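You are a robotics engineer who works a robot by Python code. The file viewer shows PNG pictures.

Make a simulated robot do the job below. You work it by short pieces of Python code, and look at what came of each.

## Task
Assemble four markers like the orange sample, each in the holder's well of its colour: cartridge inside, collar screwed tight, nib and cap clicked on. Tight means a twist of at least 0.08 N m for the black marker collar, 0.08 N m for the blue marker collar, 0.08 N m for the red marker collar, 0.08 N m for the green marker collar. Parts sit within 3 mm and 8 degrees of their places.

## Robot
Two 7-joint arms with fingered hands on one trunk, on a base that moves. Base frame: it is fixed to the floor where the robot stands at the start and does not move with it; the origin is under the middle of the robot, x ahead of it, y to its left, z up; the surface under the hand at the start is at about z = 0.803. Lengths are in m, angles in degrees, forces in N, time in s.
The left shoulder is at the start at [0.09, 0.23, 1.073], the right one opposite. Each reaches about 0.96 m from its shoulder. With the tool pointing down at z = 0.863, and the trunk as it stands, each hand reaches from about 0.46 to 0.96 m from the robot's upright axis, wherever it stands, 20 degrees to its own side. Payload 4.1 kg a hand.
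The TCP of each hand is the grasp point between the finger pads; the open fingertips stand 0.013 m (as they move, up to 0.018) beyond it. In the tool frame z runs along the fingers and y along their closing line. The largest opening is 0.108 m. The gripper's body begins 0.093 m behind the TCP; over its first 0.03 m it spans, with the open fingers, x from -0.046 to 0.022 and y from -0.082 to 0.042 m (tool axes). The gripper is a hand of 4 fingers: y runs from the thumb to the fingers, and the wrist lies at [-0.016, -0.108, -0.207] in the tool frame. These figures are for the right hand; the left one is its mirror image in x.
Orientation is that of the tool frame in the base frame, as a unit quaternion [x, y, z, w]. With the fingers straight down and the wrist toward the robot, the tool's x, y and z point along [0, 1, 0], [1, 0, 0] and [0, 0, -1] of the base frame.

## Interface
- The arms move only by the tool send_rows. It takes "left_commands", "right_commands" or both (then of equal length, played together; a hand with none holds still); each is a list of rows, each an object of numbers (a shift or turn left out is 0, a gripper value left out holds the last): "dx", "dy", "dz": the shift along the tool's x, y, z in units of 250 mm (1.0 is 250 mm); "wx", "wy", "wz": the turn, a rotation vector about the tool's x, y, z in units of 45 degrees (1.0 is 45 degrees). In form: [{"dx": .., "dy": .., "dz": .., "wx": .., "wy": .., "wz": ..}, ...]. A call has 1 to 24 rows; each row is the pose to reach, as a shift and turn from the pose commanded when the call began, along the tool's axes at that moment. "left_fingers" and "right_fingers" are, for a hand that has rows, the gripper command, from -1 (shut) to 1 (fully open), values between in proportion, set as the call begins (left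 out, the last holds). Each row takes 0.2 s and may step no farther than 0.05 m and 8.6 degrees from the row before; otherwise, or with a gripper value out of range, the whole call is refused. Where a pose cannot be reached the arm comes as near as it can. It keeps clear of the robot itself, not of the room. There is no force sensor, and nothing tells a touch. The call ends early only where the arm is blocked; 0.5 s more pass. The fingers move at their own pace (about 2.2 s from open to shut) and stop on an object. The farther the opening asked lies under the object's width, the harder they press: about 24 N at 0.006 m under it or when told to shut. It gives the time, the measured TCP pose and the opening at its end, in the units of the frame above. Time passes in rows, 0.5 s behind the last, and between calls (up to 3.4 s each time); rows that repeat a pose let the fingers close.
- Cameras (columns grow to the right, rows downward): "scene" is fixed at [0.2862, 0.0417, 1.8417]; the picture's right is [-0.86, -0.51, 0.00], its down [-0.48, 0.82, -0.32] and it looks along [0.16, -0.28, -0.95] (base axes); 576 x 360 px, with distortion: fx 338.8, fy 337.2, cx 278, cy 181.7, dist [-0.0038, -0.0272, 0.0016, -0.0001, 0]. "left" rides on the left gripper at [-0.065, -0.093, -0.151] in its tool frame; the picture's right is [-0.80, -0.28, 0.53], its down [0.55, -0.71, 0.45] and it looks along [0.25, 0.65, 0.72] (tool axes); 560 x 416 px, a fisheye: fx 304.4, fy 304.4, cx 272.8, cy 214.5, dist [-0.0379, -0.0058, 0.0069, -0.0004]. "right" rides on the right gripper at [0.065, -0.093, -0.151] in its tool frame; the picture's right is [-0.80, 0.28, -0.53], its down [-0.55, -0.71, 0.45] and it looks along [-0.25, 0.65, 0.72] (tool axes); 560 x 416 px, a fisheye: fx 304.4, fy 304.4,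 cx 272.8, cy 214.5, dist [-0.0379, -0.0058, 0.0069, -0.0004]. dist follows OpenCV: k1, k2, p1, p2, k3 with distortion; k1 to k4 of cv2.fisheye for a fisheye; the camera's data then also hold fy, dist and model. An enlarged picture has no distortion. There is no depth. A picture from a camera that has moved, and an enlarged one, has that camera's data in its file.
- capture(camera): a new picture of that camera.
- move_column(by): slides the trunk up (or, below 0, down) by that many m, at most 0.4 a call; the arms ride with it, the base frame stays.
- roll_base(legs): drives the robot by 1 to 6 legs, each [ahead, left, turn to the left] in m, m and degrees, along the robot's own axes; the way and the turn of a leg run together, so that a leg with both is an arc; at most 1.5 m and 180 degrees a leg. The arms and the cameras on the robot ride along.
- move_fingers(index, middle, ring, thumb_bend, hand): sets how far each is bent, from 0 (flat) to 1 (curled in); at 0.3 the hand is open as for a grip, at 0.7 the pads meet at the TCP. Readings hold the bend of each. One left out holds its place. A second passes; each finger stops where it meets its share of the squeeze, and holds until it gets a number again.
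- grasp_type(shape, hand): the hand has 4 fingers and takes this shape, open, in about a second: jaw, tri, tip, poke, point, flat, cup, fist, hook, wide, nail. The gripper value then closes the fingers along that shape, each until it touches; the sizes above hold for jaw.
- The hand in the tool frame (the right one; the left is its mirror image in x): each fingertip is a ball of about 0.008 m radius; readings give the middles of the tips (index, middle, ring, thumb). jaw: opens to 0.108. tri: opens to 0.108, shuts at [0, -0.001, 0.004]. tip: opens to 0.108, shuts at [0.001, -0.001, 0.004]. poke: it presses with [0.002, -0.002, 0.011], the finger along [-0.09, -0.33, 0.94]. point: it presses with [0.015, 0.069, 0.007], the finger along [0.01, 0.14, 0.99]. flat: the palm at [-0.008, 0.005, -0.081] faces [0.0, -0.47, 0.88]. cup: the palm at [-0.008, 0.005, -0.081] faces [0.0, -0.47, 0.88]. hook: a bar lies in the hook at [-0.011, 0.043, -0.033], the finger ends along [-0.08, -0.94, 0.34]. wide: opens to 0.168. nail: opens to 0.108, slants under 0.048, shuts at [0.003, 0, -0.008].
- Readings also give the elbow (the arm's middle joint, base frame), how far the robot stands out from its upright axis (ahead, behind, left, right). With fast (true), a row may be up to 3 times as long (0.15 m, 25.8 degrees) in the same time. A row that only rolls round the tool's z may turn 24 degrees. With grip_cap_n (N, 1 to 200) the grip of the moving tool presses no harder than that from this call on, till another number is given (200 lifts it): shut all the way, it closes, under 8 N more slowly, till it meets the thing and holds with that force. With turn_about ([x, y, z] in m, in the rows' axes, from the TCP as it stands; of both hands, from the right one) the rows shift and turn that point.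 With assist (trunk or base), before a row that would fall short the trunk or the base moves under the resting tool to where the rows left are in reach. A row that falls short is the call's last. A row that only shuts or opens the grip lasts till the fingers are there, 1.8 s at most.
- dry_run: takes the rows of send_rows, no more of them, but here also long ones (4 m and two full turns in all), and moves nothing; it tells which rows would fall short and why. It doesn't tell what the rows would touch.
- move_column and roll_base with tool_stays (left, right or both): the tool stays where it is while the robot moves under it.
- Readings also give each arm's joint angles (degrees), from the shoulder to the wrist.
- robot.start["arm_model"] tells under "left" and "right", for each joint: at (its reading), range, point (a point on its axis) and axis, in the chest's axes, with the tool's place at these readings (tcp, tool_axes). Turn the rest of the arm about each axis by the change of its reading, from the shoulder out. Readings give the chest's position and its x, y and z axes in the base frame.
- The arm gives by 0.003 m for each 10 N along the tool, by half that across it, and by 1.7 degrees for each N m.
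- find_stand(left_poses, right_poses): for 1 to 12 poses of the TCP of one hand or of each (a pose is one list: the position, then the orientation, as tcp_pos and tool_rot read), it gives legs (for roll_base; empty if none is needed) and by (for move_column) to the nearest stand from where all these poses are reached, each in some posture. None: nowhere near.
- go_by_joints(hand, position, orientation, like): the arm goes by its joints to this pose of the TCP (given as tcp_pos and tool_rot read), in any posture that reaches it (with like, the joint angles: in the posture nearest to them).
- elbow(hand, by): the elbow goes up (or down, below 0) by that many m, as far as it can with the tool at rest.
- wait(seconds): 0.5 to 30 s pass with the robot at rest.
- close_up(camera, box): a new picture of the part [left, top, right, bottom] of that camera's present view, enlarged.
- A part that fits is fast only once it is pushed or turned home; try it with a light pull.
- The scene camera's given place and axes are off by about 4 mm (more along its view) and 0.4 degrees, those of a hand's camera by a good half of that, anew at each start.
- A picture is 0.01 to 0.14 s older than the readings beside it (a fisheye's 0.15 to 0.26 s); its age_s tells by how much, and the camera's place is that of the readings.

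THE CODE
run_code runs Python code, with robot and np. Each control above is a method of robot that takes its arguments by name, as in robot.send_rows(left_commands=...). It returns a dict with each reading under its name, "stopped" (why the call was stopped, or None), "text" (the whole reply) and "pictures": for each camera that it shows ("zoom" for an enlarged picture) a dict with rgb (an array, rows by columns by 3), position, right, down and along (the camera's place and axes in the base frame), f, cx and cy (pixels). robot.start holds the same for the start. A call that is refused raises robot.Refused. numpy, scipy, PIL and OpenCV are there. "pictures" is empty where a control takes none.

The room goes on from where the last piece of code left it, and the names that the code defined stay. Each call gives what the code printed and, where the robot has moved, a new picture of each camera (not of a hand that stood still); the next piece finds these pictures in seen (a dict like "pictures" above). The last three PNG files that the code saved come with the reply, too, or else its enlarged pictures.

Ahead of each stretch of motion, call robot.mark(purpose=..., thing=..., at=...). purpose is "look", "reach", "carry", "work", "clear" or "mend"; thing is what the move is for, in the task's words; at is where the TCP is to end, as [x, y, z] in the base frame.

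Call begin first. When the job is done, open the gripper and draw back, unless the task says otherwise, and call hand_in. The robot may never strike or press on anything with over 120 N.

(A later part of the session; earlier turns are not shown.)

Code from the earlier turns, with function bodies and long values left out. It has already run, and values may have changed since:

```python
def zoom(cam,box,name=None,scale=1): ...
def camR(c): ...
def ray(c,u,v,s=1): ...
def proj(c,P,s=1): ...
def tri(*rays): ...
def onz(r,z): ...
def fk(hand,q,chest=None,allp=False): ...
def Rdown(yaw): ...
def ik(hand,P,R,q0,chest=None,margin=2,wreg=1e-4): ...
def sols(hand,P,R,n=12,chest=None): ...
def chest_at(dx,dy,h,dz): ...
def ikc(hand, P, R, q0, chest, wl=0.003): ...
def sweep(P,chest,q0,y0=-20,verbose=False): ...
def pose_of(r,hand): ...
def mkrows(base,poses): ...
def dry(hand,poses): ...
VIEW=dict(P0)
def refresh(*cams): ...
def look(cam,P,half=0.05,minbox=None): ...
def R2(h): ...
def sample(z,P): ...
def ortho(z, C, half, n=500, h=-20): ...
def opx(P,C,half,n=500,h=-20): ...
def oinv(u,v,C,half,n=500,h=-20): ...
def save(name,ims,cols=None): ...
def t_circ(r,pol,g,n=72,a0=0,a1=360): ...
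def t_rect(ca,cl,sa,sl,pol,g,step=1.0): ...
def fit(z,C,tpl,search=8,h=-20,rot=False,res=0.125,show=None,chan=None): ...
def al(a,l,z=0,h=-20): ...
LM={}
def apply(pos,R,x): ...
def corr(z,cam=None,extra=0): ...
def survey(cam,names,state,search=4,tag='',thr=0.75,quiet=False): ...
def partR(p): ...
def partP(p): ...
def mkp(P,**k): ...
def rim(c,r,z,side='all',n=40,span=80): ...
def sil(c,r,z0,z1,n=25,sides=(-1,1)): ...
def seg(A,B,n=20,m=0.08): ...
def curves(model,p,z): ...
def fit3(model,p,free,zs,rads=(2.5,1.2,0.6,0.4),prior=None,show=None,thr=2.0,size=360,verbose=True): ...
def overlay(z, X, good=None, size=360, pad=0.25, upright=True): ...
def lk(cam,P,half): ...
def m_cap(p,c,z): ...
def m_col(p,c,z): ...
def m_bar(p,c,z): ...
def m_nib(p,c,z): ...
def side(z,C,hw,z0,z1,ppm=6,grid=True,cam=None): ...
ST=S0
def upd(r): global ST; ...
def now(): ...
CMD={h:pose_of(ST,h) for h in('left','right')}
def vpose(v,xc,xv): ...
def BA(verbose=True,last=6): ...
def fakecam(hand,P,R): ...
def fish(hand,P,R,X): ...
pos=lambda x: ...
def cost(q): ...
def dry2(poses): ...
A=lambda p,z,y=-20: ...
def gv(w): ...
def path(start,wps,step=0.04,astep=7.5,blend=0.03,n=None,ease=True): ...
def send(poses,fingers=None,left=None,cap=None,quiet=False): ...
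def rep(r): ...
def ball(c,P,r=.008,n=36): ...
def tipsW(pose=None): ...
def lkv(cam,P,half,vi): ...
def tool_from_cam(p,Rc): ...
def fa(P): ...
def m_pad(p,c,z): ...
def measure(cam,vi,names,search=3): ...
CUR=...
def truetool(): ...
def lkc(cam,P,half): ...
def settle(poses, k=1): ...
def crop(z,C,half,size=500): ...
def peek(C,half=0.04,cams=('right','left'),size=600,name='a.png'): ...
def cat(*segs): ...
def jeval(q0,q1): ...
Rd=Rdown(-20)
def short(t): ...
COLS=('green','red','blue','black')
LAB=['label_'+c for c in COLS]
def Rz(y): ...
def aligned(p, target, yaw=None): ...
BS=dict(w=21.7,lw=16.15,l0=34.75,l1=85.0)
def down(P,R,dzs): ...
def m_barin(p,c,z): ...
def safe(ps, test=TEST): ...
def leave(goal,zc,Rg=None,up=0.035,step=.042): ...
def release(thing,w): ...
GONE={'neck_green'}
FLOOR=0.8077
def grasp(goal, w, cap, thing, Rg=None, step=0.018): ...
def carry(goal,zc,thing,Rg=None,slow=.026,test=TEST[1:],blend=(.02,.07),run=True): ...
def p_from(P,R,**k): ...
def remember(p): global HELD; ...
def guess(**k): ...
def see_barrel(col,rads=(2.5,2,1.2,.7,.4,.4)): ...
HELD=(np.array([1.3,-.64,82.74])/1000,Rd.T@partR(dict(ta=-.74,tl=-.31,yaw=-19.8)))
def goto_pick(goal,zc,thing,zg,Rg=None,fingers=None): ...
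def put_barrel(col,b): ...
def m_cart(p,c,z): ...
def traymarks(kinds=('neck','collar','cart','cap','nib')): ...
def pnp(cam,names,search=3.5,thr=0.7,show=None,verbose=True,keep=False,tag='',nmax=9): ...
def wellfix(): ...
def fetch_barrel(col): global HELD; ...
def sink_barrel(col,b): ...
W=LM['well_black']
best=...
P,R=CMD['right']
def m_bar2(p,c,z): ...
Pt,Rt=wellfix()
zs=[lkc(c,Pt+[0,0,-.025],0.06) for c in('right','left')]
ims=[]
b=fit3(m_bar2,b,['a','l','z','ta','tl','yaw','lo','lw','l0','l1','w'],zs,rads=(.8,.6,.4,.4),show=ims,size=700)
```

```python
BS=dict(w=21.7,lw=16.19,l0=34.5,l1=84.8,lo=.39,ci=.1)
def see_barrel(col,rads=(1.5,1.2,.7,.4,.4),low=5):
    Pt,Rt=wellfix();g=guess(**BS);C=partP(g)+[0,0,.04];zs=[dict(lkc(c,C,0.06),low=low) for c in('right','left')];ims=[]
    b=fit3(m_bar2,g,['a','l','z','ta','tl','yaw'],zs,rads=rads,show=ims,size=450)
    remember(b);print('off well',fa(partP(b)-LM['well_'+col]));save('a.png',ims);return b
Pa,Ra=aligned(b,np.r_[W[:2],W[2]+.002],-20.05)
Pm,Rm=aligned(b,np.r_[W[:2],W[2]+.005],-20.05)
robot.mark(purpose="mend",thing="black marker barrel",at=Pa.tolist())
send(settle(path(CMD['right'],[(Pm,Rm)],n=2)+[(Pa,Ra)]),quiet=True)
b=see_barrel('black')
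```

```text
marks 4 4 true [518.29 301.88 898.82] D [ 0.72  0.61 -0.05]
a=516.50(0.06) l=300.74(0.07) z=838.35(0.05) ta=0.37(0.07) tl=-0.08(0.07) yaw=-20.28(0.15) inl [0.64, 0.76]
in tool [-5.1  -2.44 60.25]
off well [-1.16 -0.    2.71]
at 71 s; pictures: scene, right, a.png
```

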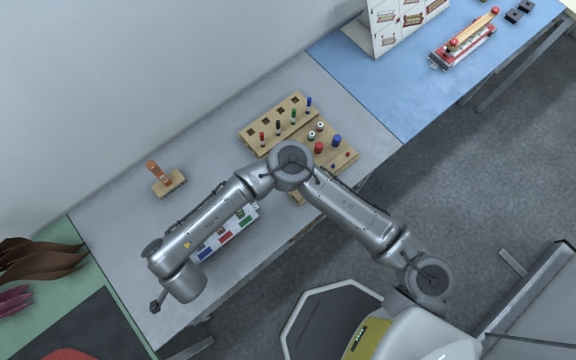

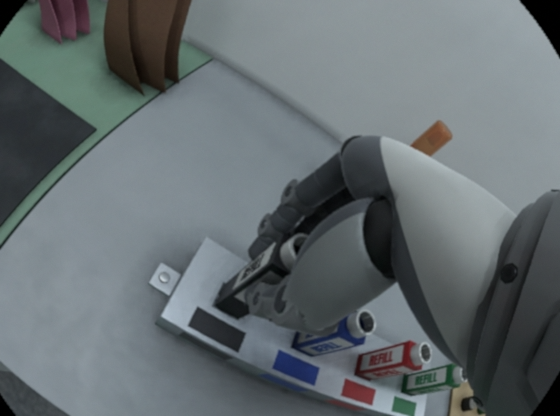

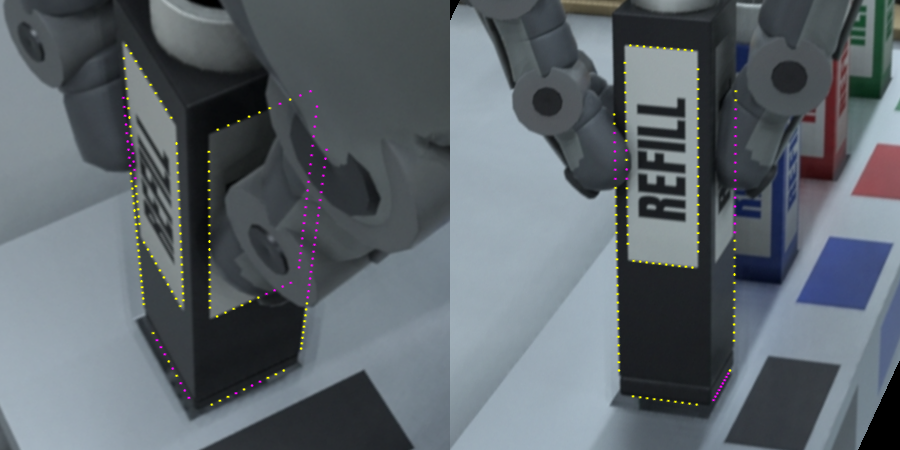

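```python
Pa,Ra=aligned(b,np.r_[W[:2],W[2]+.002],-20.05)
robot.mark(purpose="mend",thing="black marker barrel",at=(Pa-[0,0,.03]).tolist())
send(down(Pa,Ra,[0,1,2.5,4.5,5,5]),quiet=True)
b=see_barrel('black',low=12)
```

```text
marks 4 4 true [518.74 302.57 893.4 ] D [0.4  1.21 0.23]
a=517.98(0.07) l=301.36(0.08) z=831.88(0.06) ta=-0.11(0.07) tl=-0.25(0.07) yaw=-20.21(0.15) inl [0.68, 0.76]
in tool [-5.34 -2.19 61.27]
off well [ 0.32  0.61 -3.76]
at 73 s; pictures: scene, right, a.png
```

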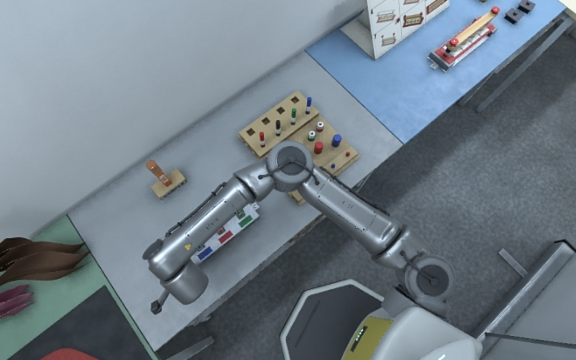

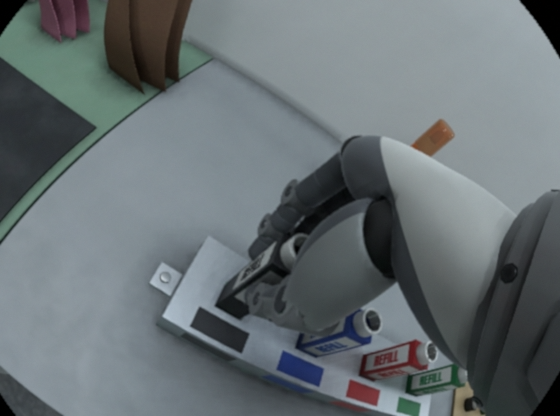

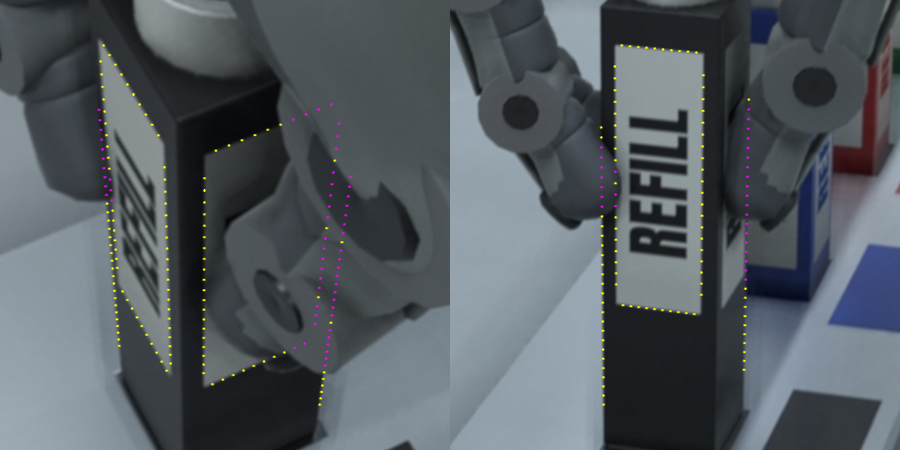

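```python
P,R=CMD['right'];D=b['z']-FLOOR*1000
robot.mark(purpose="carry",thing="black marker barrel",at=(P-[0,0,D/1000]).tolist())
send(down(P+al(-.0002,-.0003),R,[5,12,19,D-.5,D+.2]))
b=see_barrel('black',low=40)
```

```text
t 74.6 cmd al [518.1 301.1] 868.8 err [ 1.3 -1.3  1.1] [-0.13 -0.21 -0.18] w 0.0163 q [92, 31, -73, 89, -122, 90, -85] chest z 1.0431
   tips [[8.9, 12.6, 3.8], [-10.4, 12.5, 4.1], [-26.5, -4.1, -71.4], [0.1, -16.2, 1.4]] bend [0.67, 0.67, 1.0, 0.63]
marks 4 4 true [518.44 301.78 869.06] D [0.31 0.72 0.27]
a=517.16(0.12) l=300.70(0.10) z=808.29(0.06) ta=-0.05(0.12) tl=-0.28(0.09) yaw=-20.53(0.17) inl [0.52, 0.67]
in tool [-5.13 -2.65 60.52]
off well [ -0.49  -0.05 -27.35]
at 75 s; pictures: scene, right, a.png
```

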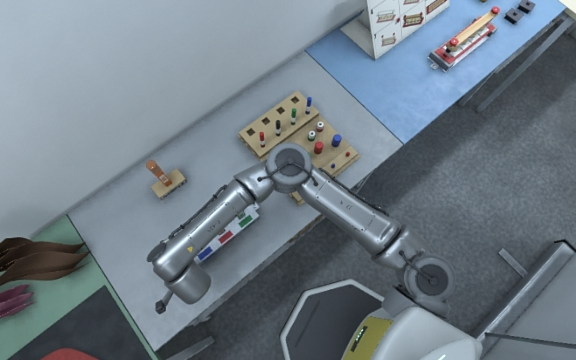

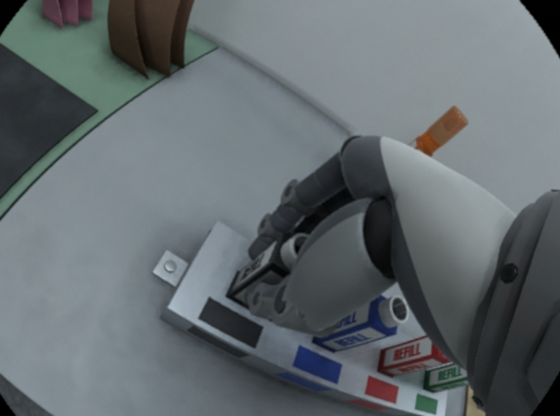

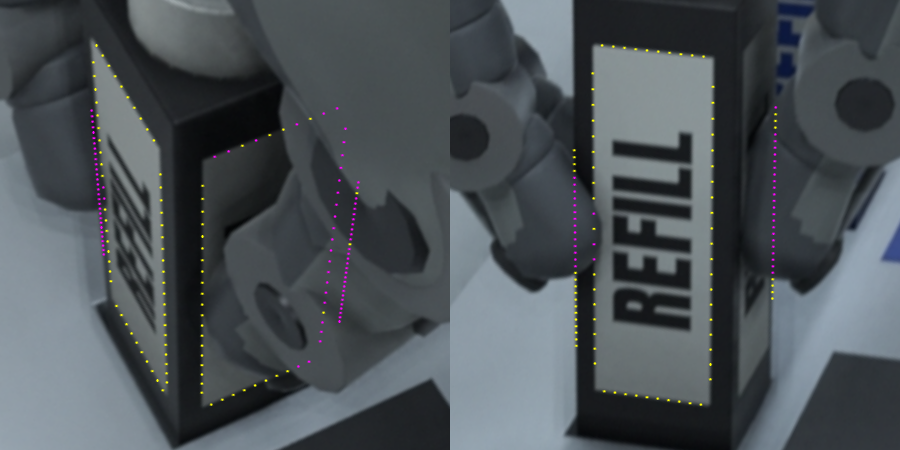

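```python
release("black marker barrel",.042)
N=LM['cart_green']
goto_pick(np.r_[N[:2],.945]+al(-.0005,-.0003),.965,"green marker cartridge",.909,fingers=gv(.034))
n=pnp('right',traymarks());Pt,Rt=truetool();print('D',fa(Pt-CMD['right'][0]))
def m_neck(p,c,z):
    if z['cam']=='left': return [sil(c,9.4,-9.5,-1.2,14),rim(c,9.4,0,'back',20,70),rim(c,9.4,-10.4,'front',20,70)]
    return [rim(c,7.65,0,'all',25),rim(c,9.4,0,'back',25,90),sil(c,9.4,-9,-1,8)]
NECK={}
def necks(cols=COLS):
    pnp('left',LAB[::-1],verbose=False);refresh('scene');ims=[]
    for c in cols:
        P=np.r_[LM['well_'+c][:2],.9097];zs=[lkc(k,P,0.025) for k in('scene','left')]
        NECK[c]=partP(fit3(m_neck,mkp(P),['a','l','z'],zs,rads=(1.5,1,.6,.4),show=ims,size=250));print(c,fa(NECK[c]-LM['well_'+c]))
    save('a.png',ims,4)
necks()
```

```text
t 81.1 cmd al [ 657.3 -254.4] 945.0 err [ 0.8 -1.1 -1.2] [-0.25 -0.04  0.21] w 0.0324 q [68, 101, -64, 94, -96, 60, -145] chest z 1.0438
   tips [[11.0, 25.0, 4.1], [-9.7, 24.4, 4.9], [-27.1, -8.5, -60.2], [-2.0, -24.7, 2.4]] bend [0.57, 0.57, 0.95, 0.58]
pnp right ['collar_green', 'collar_red', 'collar_blue', 'collar_black', 'cart_green', 'cart_black', 'cart_red'] [ 0.57 -1.41 -1.19 -0.07 -0.01  0.09] res [0.05 0.07 0.01 0.04 0.14 0.13 0.1 ]
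D [ 1.01 -1.07 -0.74]
a=517.69(0.05) l=74.99(0.04) z=909.24(0.07) inl [0.92, 0.59]
green [-0.12 -0.73 73.61]
a=518.31(0.05) l=151.01(0.04) z=910.12(0.05) inl [0.89, 0.66]
red [ 0.54  0.32 74.48]
a=517.29(0.05) l=225.36(0.04) z=910.14(0.05) inl [0.92, 0.68]
blue [-0.43 -0.36 74.5 ]
a=517.27(0.04) l=300.60(0.04) z=910.06(0.05) inl [0.86, 0.79]
black [-0.39 -0.14 74.42]
at 81 s; pictures: scene, right, a.png
```

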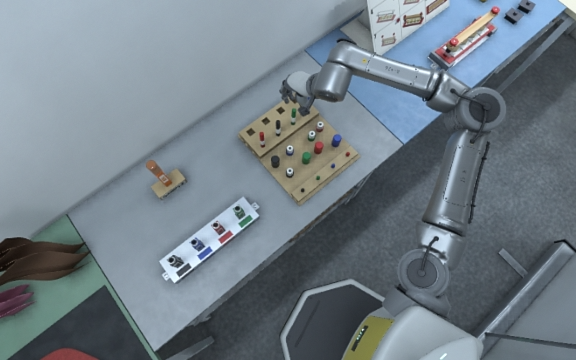

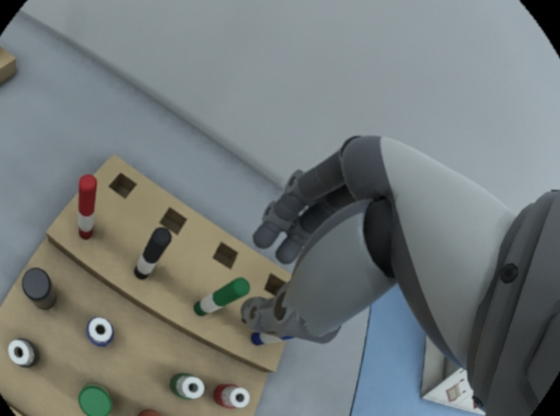

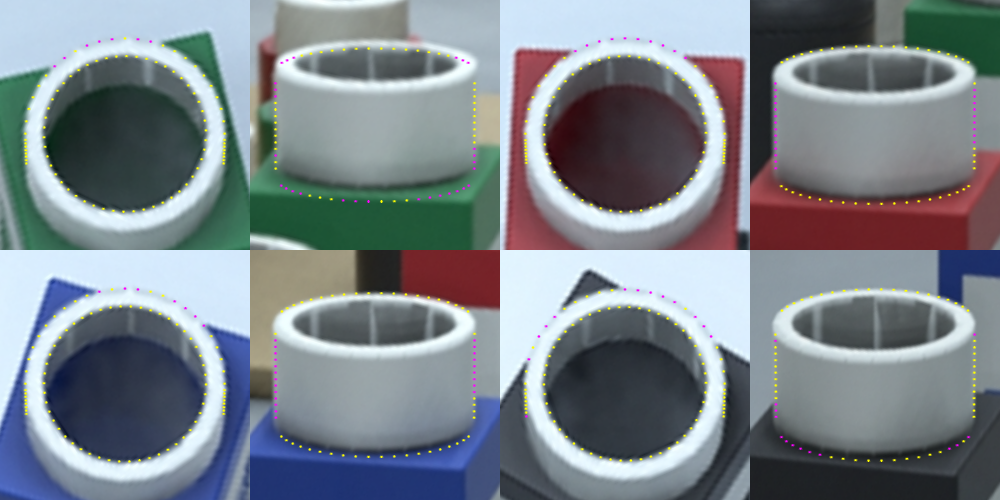

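```python
def m_neck(p,c,z):
    if z['cam']=='left': return [sil(c,9.5,-9,-1.2,14),rim(c,9.4,0,'back',20,70),rim(c,7.65,0,'all',20)]
    return [rim(c,7.65,0,'all',25),rim(c,9.45,0,'back',25,90),sil(c,9.5,-9,-1,8)]
NECK['green']=np.r_[NECK['green'][:2],.9101]+al(-.0002,0)
r=grasp(np.r_[N[:2],0.909]+al(0,0),.028,10,"green marker cartridge",Rd,step=.016)
peek(N+[0,0,.02],0.04)
```

```text
t 83.5 cmd al [ 656.7 -253. ] 909.7 err [-0.2  0.8 -0.2] [-0.07  0.28 -0.23] w 0.0072 q [66, 100, -65, 95, -98, 57, -141] chest z 1.0437
   tips [[9.4, 6.5, 3.4], [-10.5, 11.3, 3.5], [-26.6, -6.7, -61.1], [-0.1, -12.9, 3.5]] bend [0.7, 0.68, 0.96, 0.66]
at 84 s; pictures: scene, right, a.png
```

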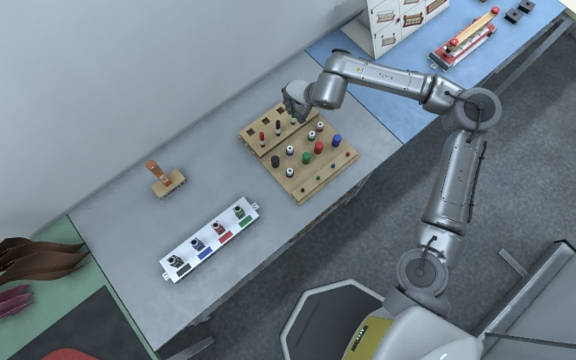

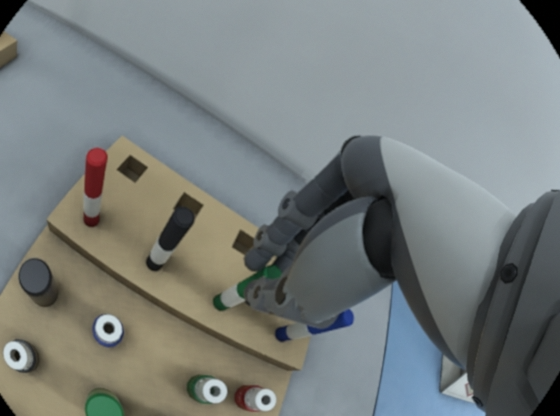

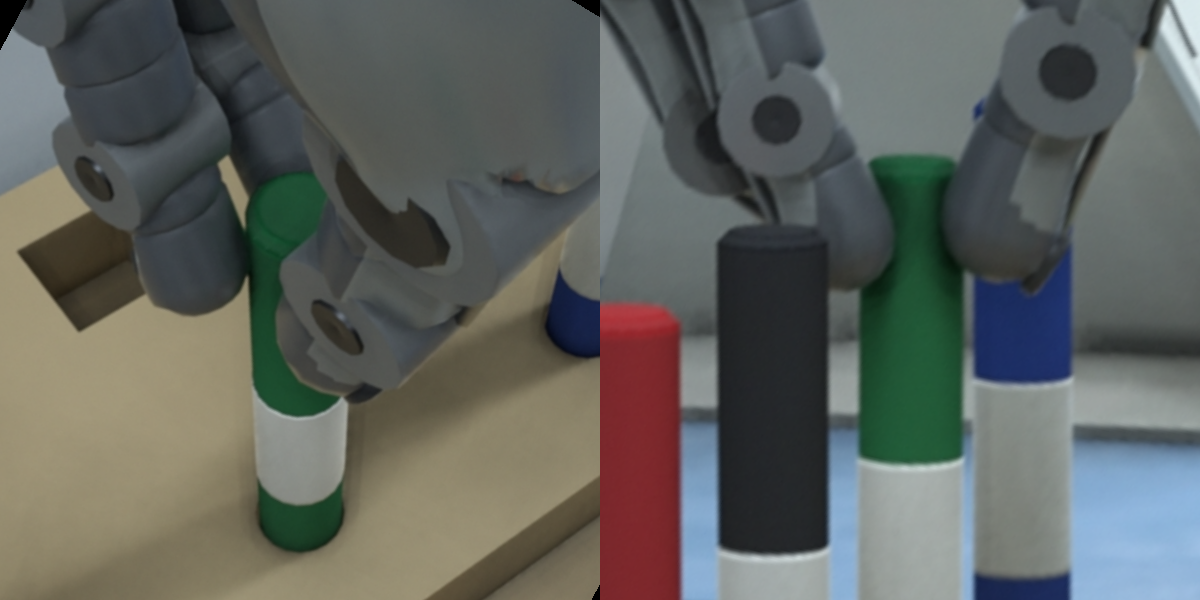

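```python
GONE.add('cart_green')
carry(np.r_[NECK['green'][:2],1.022]+al(-.0005,-.0005),1.045,"green marker cartridge",Rd,blend=(.02,.04))
Pt,Rt=wellfix();C=Pt+[0,0,-.075];zs=[lkc(c,C,0.06) for c in('right','left')]
save('a.png',[crop(z,C,0.055,600) for z in zs])
```

```text
t 88.2 cmd al [517.   74.5] 1022.0 err [1.7 0.7 0.3] [0.03 0.16 0.05] w 0.0 q [97, 64, -63, 110, -104, 99, -98] chest z 1.0422
   tips [[10.3, 3.5, 4.5], [-10.1, 1.8, 3.2], [-26.9, -5.0, -70.1], [1.2, -5.1, 2.8]] bend [0.7, 0.72, 1.0, 0.7]
marks 8 4 true [ 517.45   77.12 1022.15] D [0.45 2.62 0.15]
at 88 s; pictures: scene, right, a.png
```

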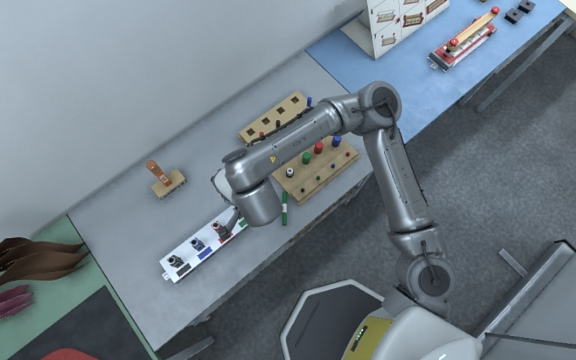

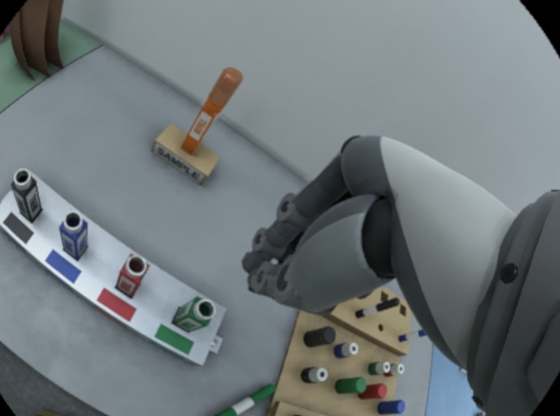

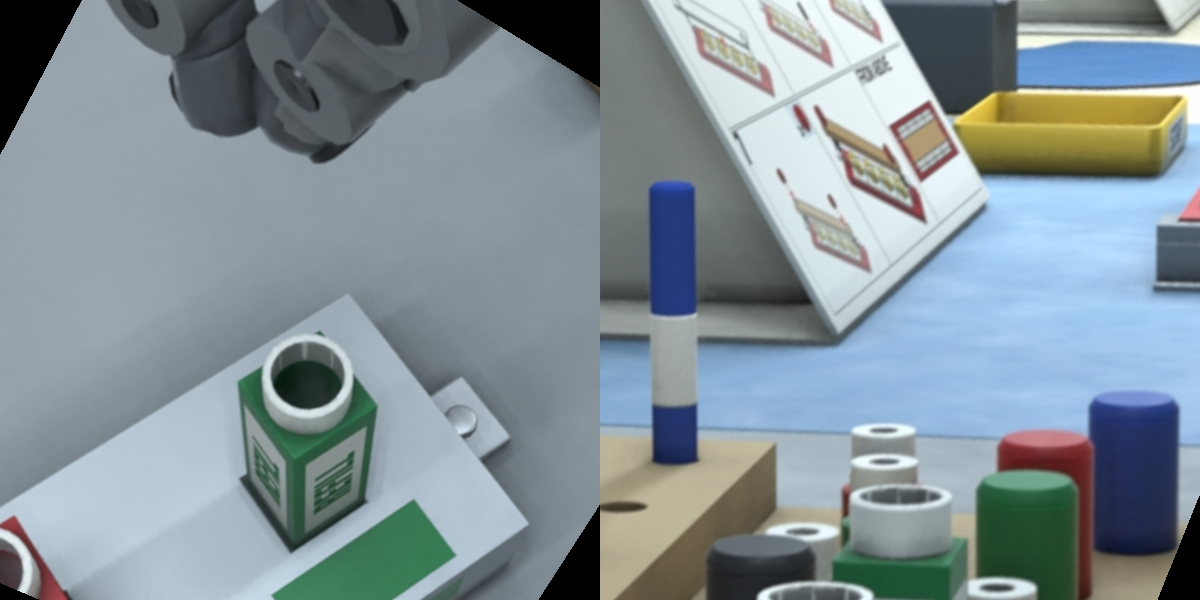

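```python
refresh('scene','right','left')
z1=zoom('scene',[230,80,370,235],'a.png',2)
z2=zoom('right',[190,290,440,416],'b.png',1.6)
Cc=onz(ray(corr(VIEW['scene'],'scene'),284.5,208),.8095);print(fa(Cc))
z3=lkc('left',Cc,0.09);save('c.png',crop(z3,Cc,.085,800))
print(ST['text'])
```

```text
[452.69 -45.96 809.5 ]
time: 88.2
left_tcp_pos: [0.4934, 0.3867, 0.9748]
left_tool_rot: [0.003, 0.715, -0.673, -0.191]
left_grip_width: 0.1078
left_shape: jaw
left_bend: [0.3, 0.3, 0.3, 0.3]
left_fingertips: [[-0.0092, 0.0619, 0.0042], [0.01, 0.0617, 0.0046], [0.0278, 0.0623, -0.0001], [0.0076, -0.0611, 0.0022]]
left_joint angles: [60.4, 76.0, -59.2, 70.6, -37.6, 104.3, -85.2]
left_elbow: [0.2311, 0.6312, 1.0545]
right_tcp_pos: [0.5131, -0.1067, 1.0223]
right_tool_rot: [0.819, 0.574, -0.001, -0.001]
right_grip_width: 0.0
right_shape: tri
right_bend: [0.7, 0.72, 1.0, 0.7]
right_fingertips: [[0.0103, 0.0035, 0.0045], [-0.0101, 0.0018, 0.0032], [-0.0269, -0.005, -0.0701], [0.0012, -0.0051, 0.0028]]
right_joint angles: [96.7, 64.5, -62.9, 109.5, -104.4, 99.4, -97.6]
right_elbow: [0.3051, -0.4014, 1.1887]
right joints allow a turn about the tool's z of: [300.0, -60.0]
trunk travel left (down, up): [-0.55, 0.39]
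robot x, y, heading: [-0.063, 0.0673, -0.0]
stands out: [0.705, 0.289, 0.64, 0.536]
chest position: [-0.0561, 0.068, 1.0422]
chest axes: [[1.0, -0.0001, -0.0041], [0.0001, 1.0, -0.0008], [0.0041, 0.0008, 1.0]]
at 88 s; pictures: a.png, b.png, c.png
```

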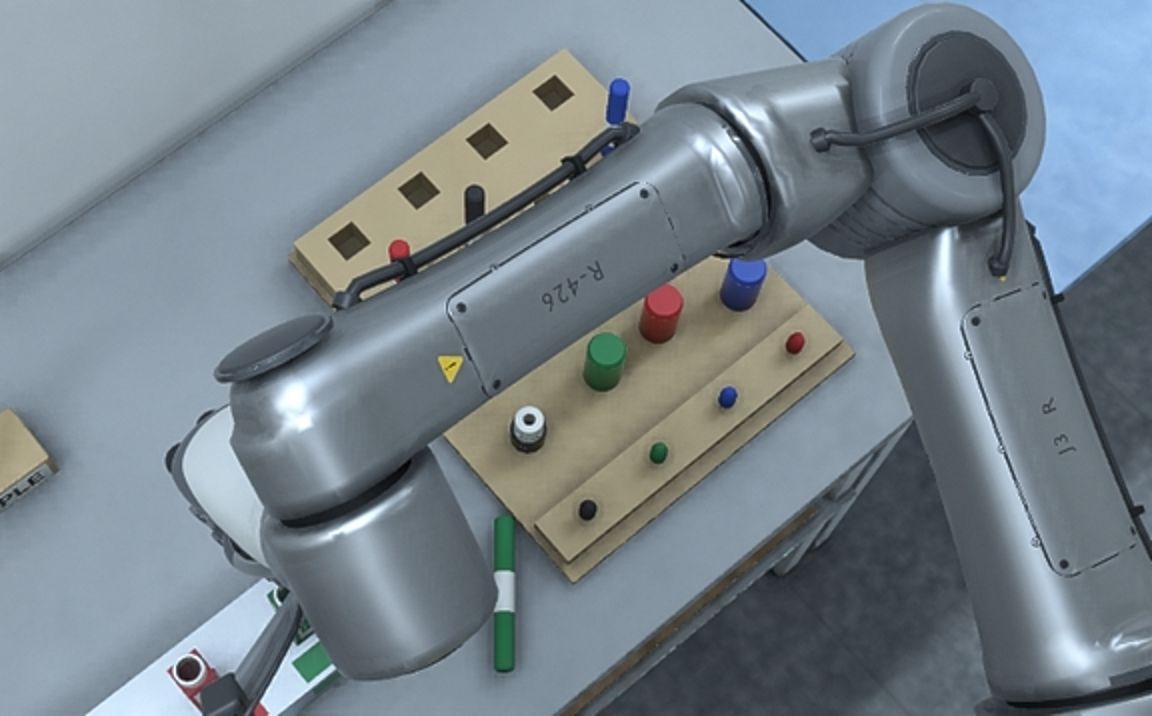

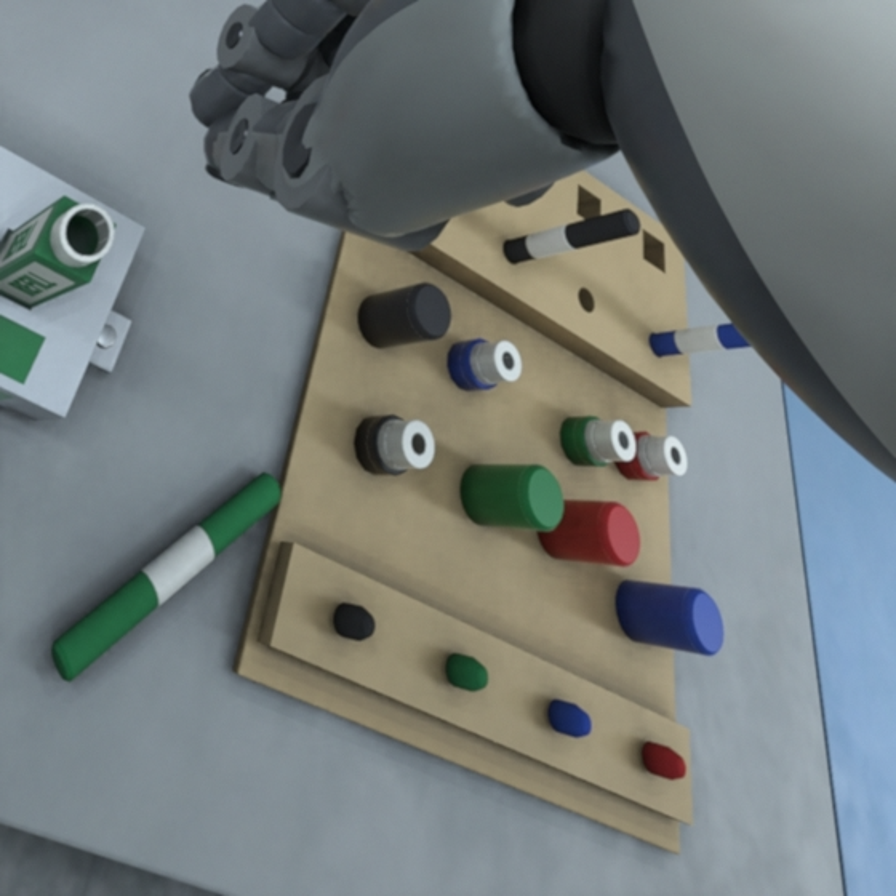

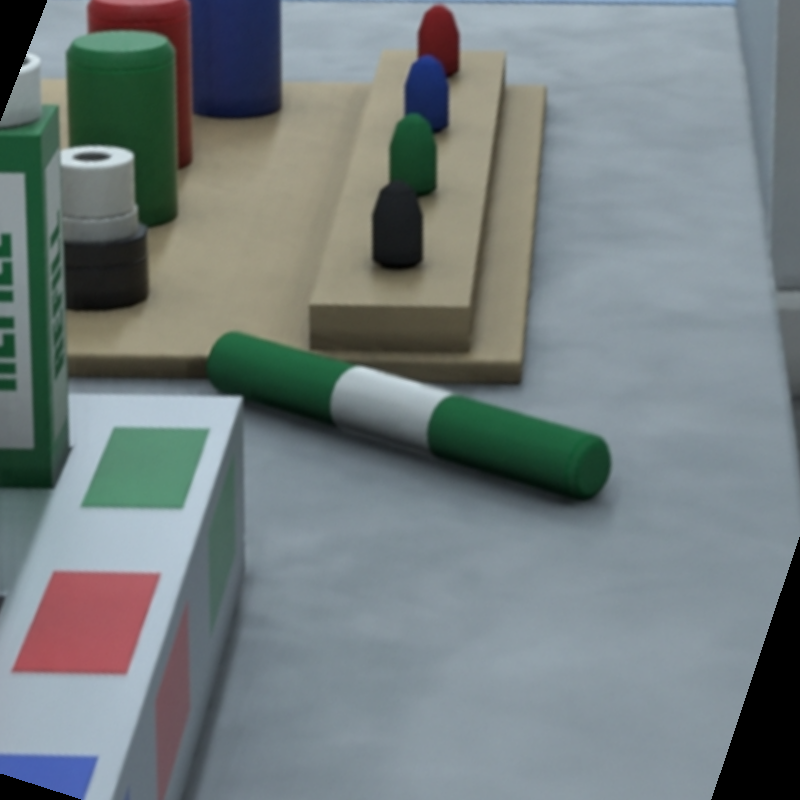

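```python
E1=tri(ray(corr(z1,'scene'),504,517,2),ray(z2 if False else dict(z2,position=CUR['right'][0],right=CUR['right'][1][:,0],down=CUR['right'][1][:,1],along=CUR['right'][1][:,2]),275,484,1.6))[0]
zr=dict(z2,position=CUR['right'][0],right=CUR['right'][1][:,0],down=CUR['right'][1][:,1],along=CUR['right'][1][:,2])
E1=onz(ray(zr,274,484,1.6),.8095);E2=onz(ray(zr,62,665,1.6),.8095);print(fa(E1),fa(E2),np.linalg.norm(E1-E2))
M=(E1+E2)/2;hd=np.degrees(np.arctan2(*(E2-E1)[1::-1]));print(hd)
def m_lying(p,c,z):
    # part x along the rod
    Q=np.array([[0,0,1.],[0,1,0],[-1,0,0]]);cc=Q.T@c
    cs=[sil(cc,p['r'],-50,-16,20),sil(cc,p['r'],16,50,20),rim(cc,7.05,p['band']/2,'front',20,75),rim(cc,7.05,-p['band']/2,'front',20,75)]
    return [(a@Q.T,b@Q.T) for a,b in cs]
zs=[lkc(c,M,0.062) for c in('right','left','scene')];ims=[]
LY=fit3(m_lying,mkp(M,yaw=hd,r=6.95,band=28.4),['a','l','z','yaw','r','band'],zs,rads=(2,1.2,.7,.4,.4),show=ims,size=480)
save('a.png',ims)
u=partR(LY)[:,0];M=partP(LY)
ims=[]
for cam in('right','scene'):
    for s in(1,-1):
        z=lkc(cam,M+s*u*.047,0.022);ims.append(ortho(z,M+s*u*.047,0.015,361,h=LY['yaw']+(0 if s>0 else 180)))
save('b.png',ims,4)
save('c.png',[crop(lkc('left',M+s*u*.047,0.022),M+s*u*.047,.018,400) for s in(1,-1)]+[crop(lkc('left',LM['cart_red']+[0,0,.033],0.022),LM['cart_red']+[0,0,.033],.018,400)])
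```

```text
[494.21 -79.23 809.5 ] [411.44 -11.13 809.5 ] 0.10717846683928937
120.55250372507956
a=452.56(0.03) l=-45.33(0.04) z=806.90(0.04) yaw=120.00(0.04) r=7.01(0.02) band=28.09(0.07) inl [0.83, 0.85, 0.92]
at 88 s; pictures: a.png, b.png, c.png
```

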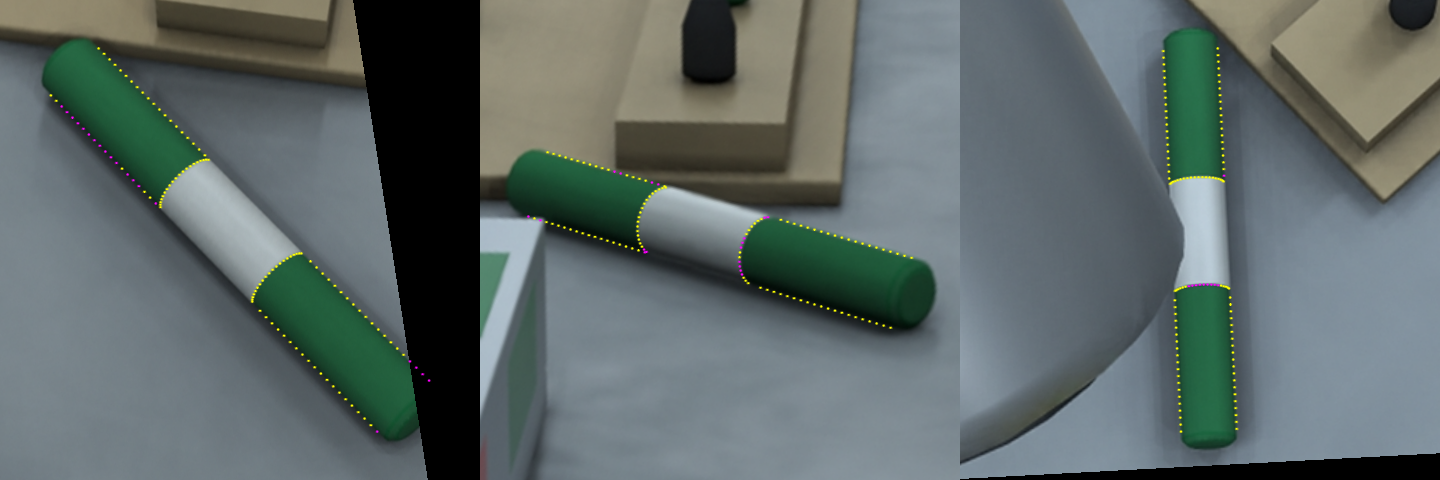

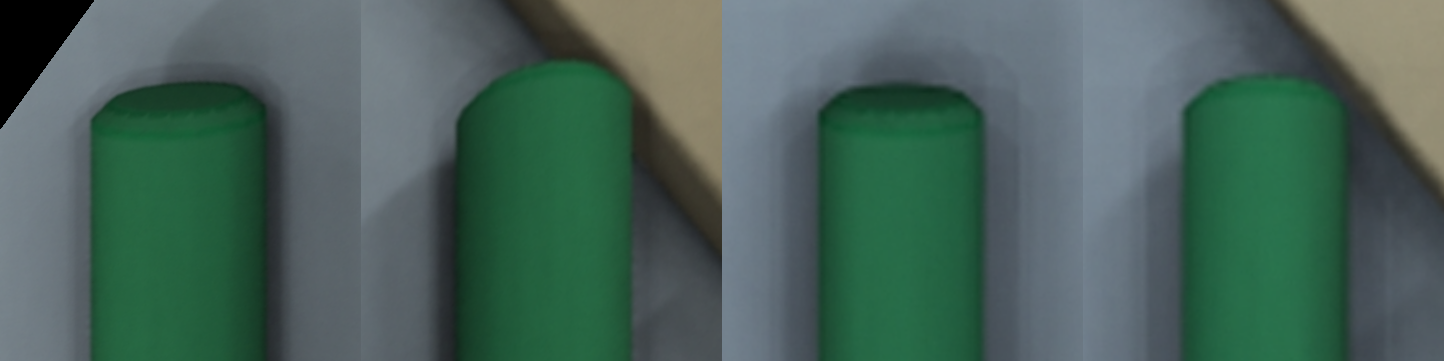

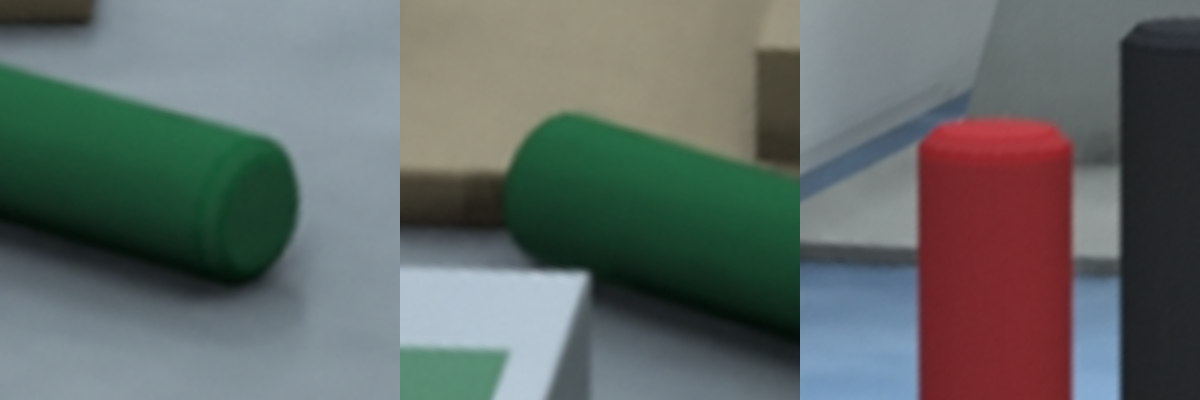

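```python
CH=(np.array(ST['chest position']),np.array(ST['chest axes']).T)
def Rside(h,tilt=0):
    z=np.array([np.cos(np.radians(h)),np.sin(np.radians(h)),0]);x=np.array([0,0,1.]);return np.array([x,np.cross(z,x),z]).T
R30=Rdown(30)
pick=[(np.r_[M[:2],.93],Rdown(10)),(np.r_[M[:2],.86],R30),(np.r_[M[:2],.808],R30),(np.r_[M[:2],.88],R30)]
print(short(dry('right',pick)))
q=np.array(ST['right_joint angles'])
for P,R in pick:
    q,e,a=ikc('right',P,R,q,CH);print(np.round(q),round(e,4))
for h in(60,75,90,105):
    seq=pick+[(np.r_[NECK['green'][:2],1.02],Rside(h)),(np.r_[NECK['green'][:2],.975],Rside(h)),(np.r_[NECK['green'][:2],.935],Rside(h))]
    print(h,short(dry('right',seq)))
    qq=q.copy()
    for P,R in path(pick[-1],seq[4:],n=14): qq,e,a=ikc('right',P,R,qq,CH)
    pts=fk('right',qq,CH,True)[2];print('   ',np.round(qq),round(e,4),'elbow',fa(pts[3]),'wrist',fa(pts[5]))
```

```text
every row is in reach
[  81.   95.  -66.  132.  -99.   63. -128.] 0.0001
[  71.   96.  -72.  128.  -97.   44. -154.] 0.0001
[  67.   93.  -75.  128. -107.   40. -149.] 0.0
[  73.   97.  -71.  128.  -94.   46. -156.] 0.0001
60 every row is in reach
    [   7.   41.    0.  129. -144.   36.  -76.] 0.0 elbow [ 226.32 -365.85  763.18] wrist [ 375.   -110.07  918.84]
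75 every row is in reach
    [  19.   70.  -34.  117.  -73.   -6. -130.] 0.0 elbow [ 290.87 -443.17  917.17] wrist [ 427.69 -140.59  918.86]
90 every row is in reach
    [  13.   44.   -8.  106.  -68.   36. -149.] 0.0 elbow [ 263.13 -361.69  783.31] wrist [ 486.6  -156.51  918.82]
105 every row is in reach
    [  20.   33.    2.   94.  -68.   63. -154.] 0.0 elbow [ 288.94 -285.05  754.49] wrist [ 547.57 -156.62  918.82]
at 88 s; pictures: scene
```

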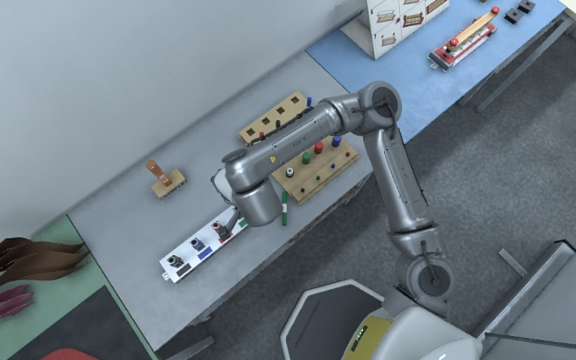

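```python
robot.mark(purpose="mend",thing="green marker cartridge",at=[M[0],M[1],.81])
r=upd(robot.grasp_type(shape="nail",hand="right"));rep(r)
ps=settle(path(CMD['right'],[(np.r_[M[:2],.95],Rdown(15)),(np.r_[M[:2],.84],R30)],step=.035,blend=.06))
print(len(ps));r=send(ps,gv(.026))
LM['lying']=M.copy()
pnp('right',LAB+traymarks());pnp('left',LAB[::-1],verbose=False);Pt,Rt=truetool();print('true',fa(Pt),'D',fa(Pt-CMD['right'][0]),fa(M))
C=Pt+[0,0,-.012];zs=[lkc(c,C,0.05) for c in('right','left')]
tp=[Pt+Rt@np.array(ST['right_fingertips'][i]) for i in(0,3)]
save('a.png',[overlay(z,np.concatenate([ball(z,t) for t in tp]+[[M,Pt]]),size=700,pad=.6) for z in zs])
```

```text
t 89.1 cmd al [517.   74.5] 1022.0 err [1.6 0.9 0.3] [0.03 0.16 0.05] w 0.1039 q [97, 64, -63, 110, -104, 99, -98] chest z 1.0422
   tips [[1.1, 59.1, 4.1], [-10.1, -5.9, -48.3], [-26.4, -7.3, -61.8], [-6.3, -55.7, 3.0]] bend [0.31, 0.92, 0.96, 0.31]
11
t 92.3 cmd al [452.6 -45.3] 840.0 err [-1.3 -0.8  0.1] [-0.04  0.16 -0.1 ] w 0.0266 q [63, 94, -65, 129, -101, 45, -152] chest z 1.0435
   tips [[2.3, 21.3, -8.2], [-8.6, -4.4, -51.1], [-27.7, -7.1, -60.6], [0.1, -20.8, -8.8]] bend [0.7, 0.93, 0.95, 0.3]
pnp right ['label_green', 'label_red', 'label_blue', 'label_black', 'collar_black', 'collar_blue'] [ 0.84  0.15  0.25  0.1  -0.    0.03] res [0.01 0.03 0.03 0.02 0.04 0.04]
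true [452.54 -45.47 838.8 ] D [-0.02 -0.15 -1.2 ] [452.56 -45.33 806.9 ]
at 92 s; pictures: scene, right, a.png
```

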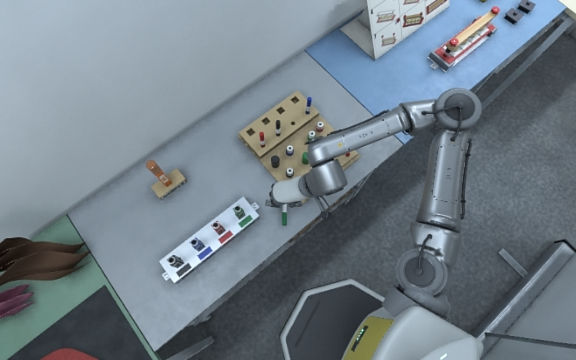

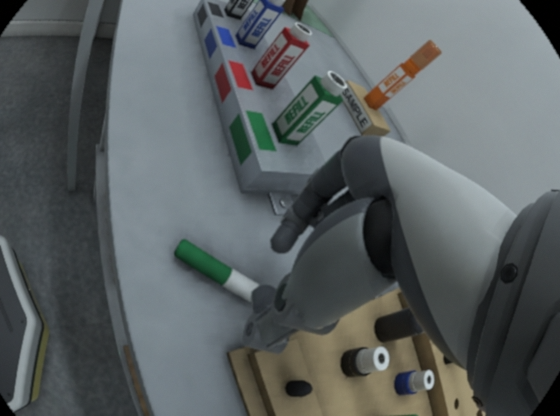

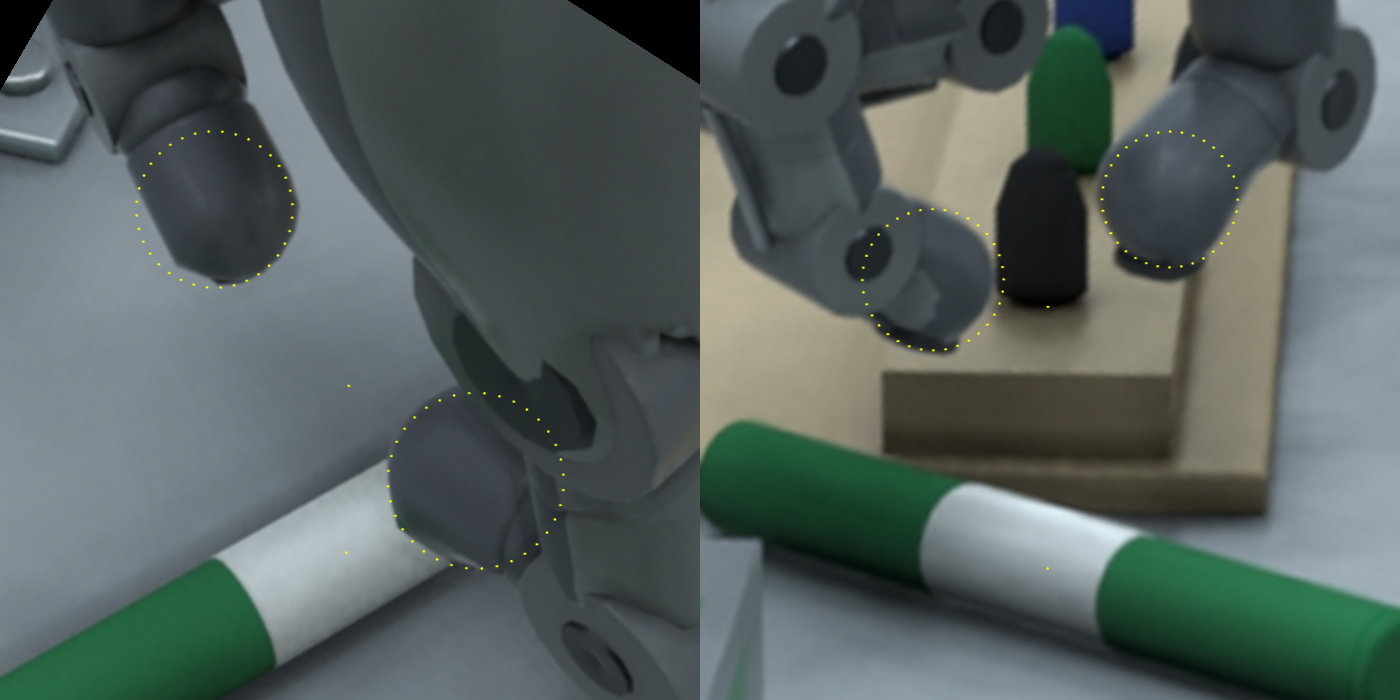

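```python
goal=np.r_[M[:2],0.8000]-Rt@np.array([.0015,.0002,0])
P,R=CMD['right'];tgt=P+goal-Pt
robot.mark(purpose="mend",thing="green marker cartridge",at=tgt.tolist())
r=send([(np.r_[tgt[:2],z+tgt[2]],R) for z in(.031,.021,.012,.006,.002,0)])
r=send([CMD['right']],-1,cap=6)
peek(M+[0,0,.006],.035)
```

```text
t 93.8 cmd al [453.6 -46.3] 801.2 err [-0.9 -1.1 -0.1] [-0.04  0.16 -0.1 ] w 0.0266 q [59, 92, -66, 129, -108, 43, -149] chest z 1.0435
   tips [[2.3, 21.3, -8.2], [-8.6, -4.4, -51.1], [-27.7, -7.1, -60.6], [0.1, -20.8, -8.8]] bend [0.7, 0.93, 0.95, 0.3]
t 95.3 cmd al [453.6 -46.3] 801.2 err [-1.  -1.1  0.1] [-0.04  0.16 -0.1 ] w 0.0114 q [59, 92, -66, 129, -108, 43, -149] chest z 1.0435
   tips [[2.6, 13.1, -7.4], [-9.0, -3.7, -56.7], [-27.5, -7.4, -63.3], [2.2, -13.3, -8.9]] bend [0.72, 0.96, 0.98, 0.3]
at 95 s; pictures: scene, right, a.png
```

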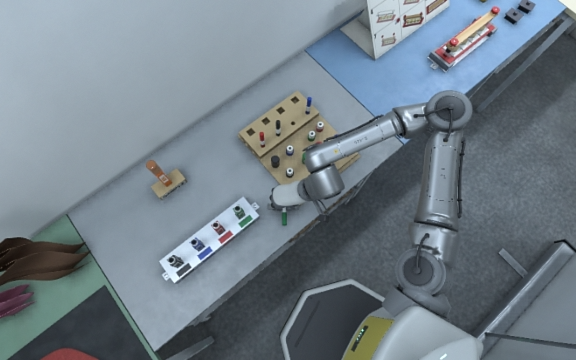

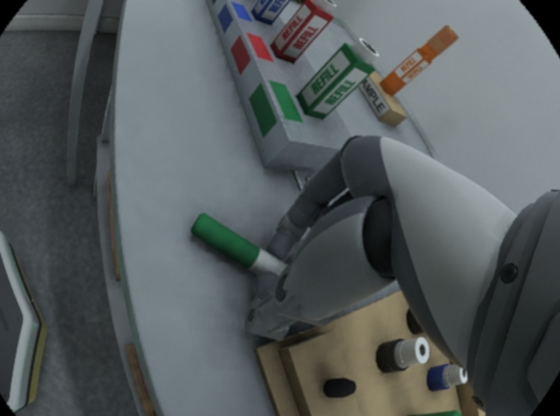

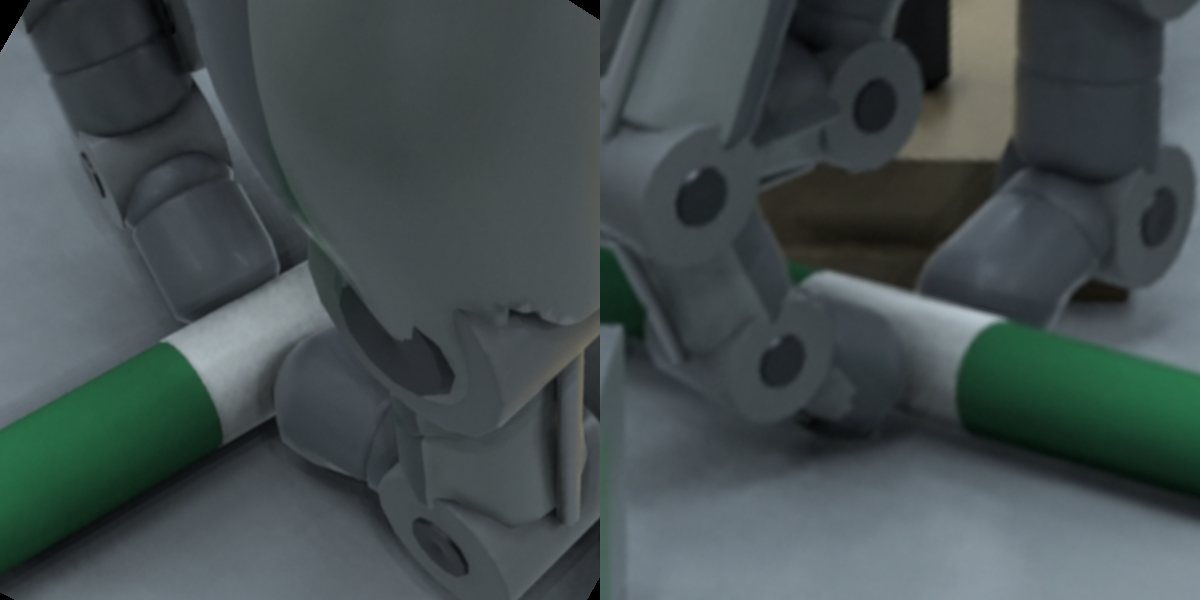

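```python
P,R=CMD['right'];r=send([(P+[0,0,z],R) for z in(.003,.008,.0085)])
def see_lying(g=None,free=('a','l','z','yaw','ta','tl')):
    pnp('right',LAB+traymarks(),verbose=False);pnp('left',LAB[::-1],verbose=False);refresh('scene');Pt,Rt=truetool()
    g=g or guess(r=7.0,band=28.1);zs=[lkc(c,partP(g),0.062) for c in('right','left','scene')];ims=[]
    q=fit3(m_lying,g,list(free),zs,rads=(2,1.2,.7,.4,.4),show=ims,size=400,prior=dict(ta=3,tl=3));remember(q);print('axis in tool',HELD[1][:,0]);save('a.png',ims);return q
q=see_lying(dict(LY,z=LY['z']+7.5))
upd(robot.wait(seconds=1.0));rep(ST);q=see_lying()
```

```text
t 96.1 cmd al [453.6 -46.3] 809.7 err [-0.4  1.  -1.1] [-0.1   0.06 -0.  ] w 0.0109 q [60, 92, -66, 128, -107, 43, -150] chest z 1.0435
   tips [[2.2, 12.4, -7.3], [-8.3, -4.2, -62.6], [-27.1, -5.9, -69.6], [2.1, -11.5, -9.1]] bend [0.72, 1.0, 1.0, 0.3]
a=453.73(0.08) l=-44.03(0.12) z=813.62(0.07) yaw=120.38(0.19) ta=0.22(1.92) tl=-0.19(2.31) inl [0.11, 0.57, 0.3]
in tool [ 0.43  1.3  -7.46]
axis in tool [ 1.     -0.0078 -0.0044]
t 97.1 cmd al [453.6 -46.3] 809.7 err [-0.9  1.3 -0.8] [ 0.06  0.1  -0.1 ] w 0.0113 q [60, 92, -66, 129, -107, 43, -150] chest z 1.0435
   tips [[2.2, 12.4, -7.3], [-9.0, -3.5, -62.4], [-26.8, -5.8, -71.0], [2.1, -11.5, -9.1]] bend [0.72, 1.0, 1.0, 0.3]
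a=453.54(0.06) l=-43.63(0.08) z=815.28(0.06) yaw=120.57(0.15) ta=0.23(1.91) tl=-0.17(2.32) inl [0.5, 0.65, 0.44]
in tool [ 0.53  0.9  -6.61]
axis in tool [ 0.9999 -0.0117 -0.0047]
at 97 s; pictures: scene, right, a.png
```

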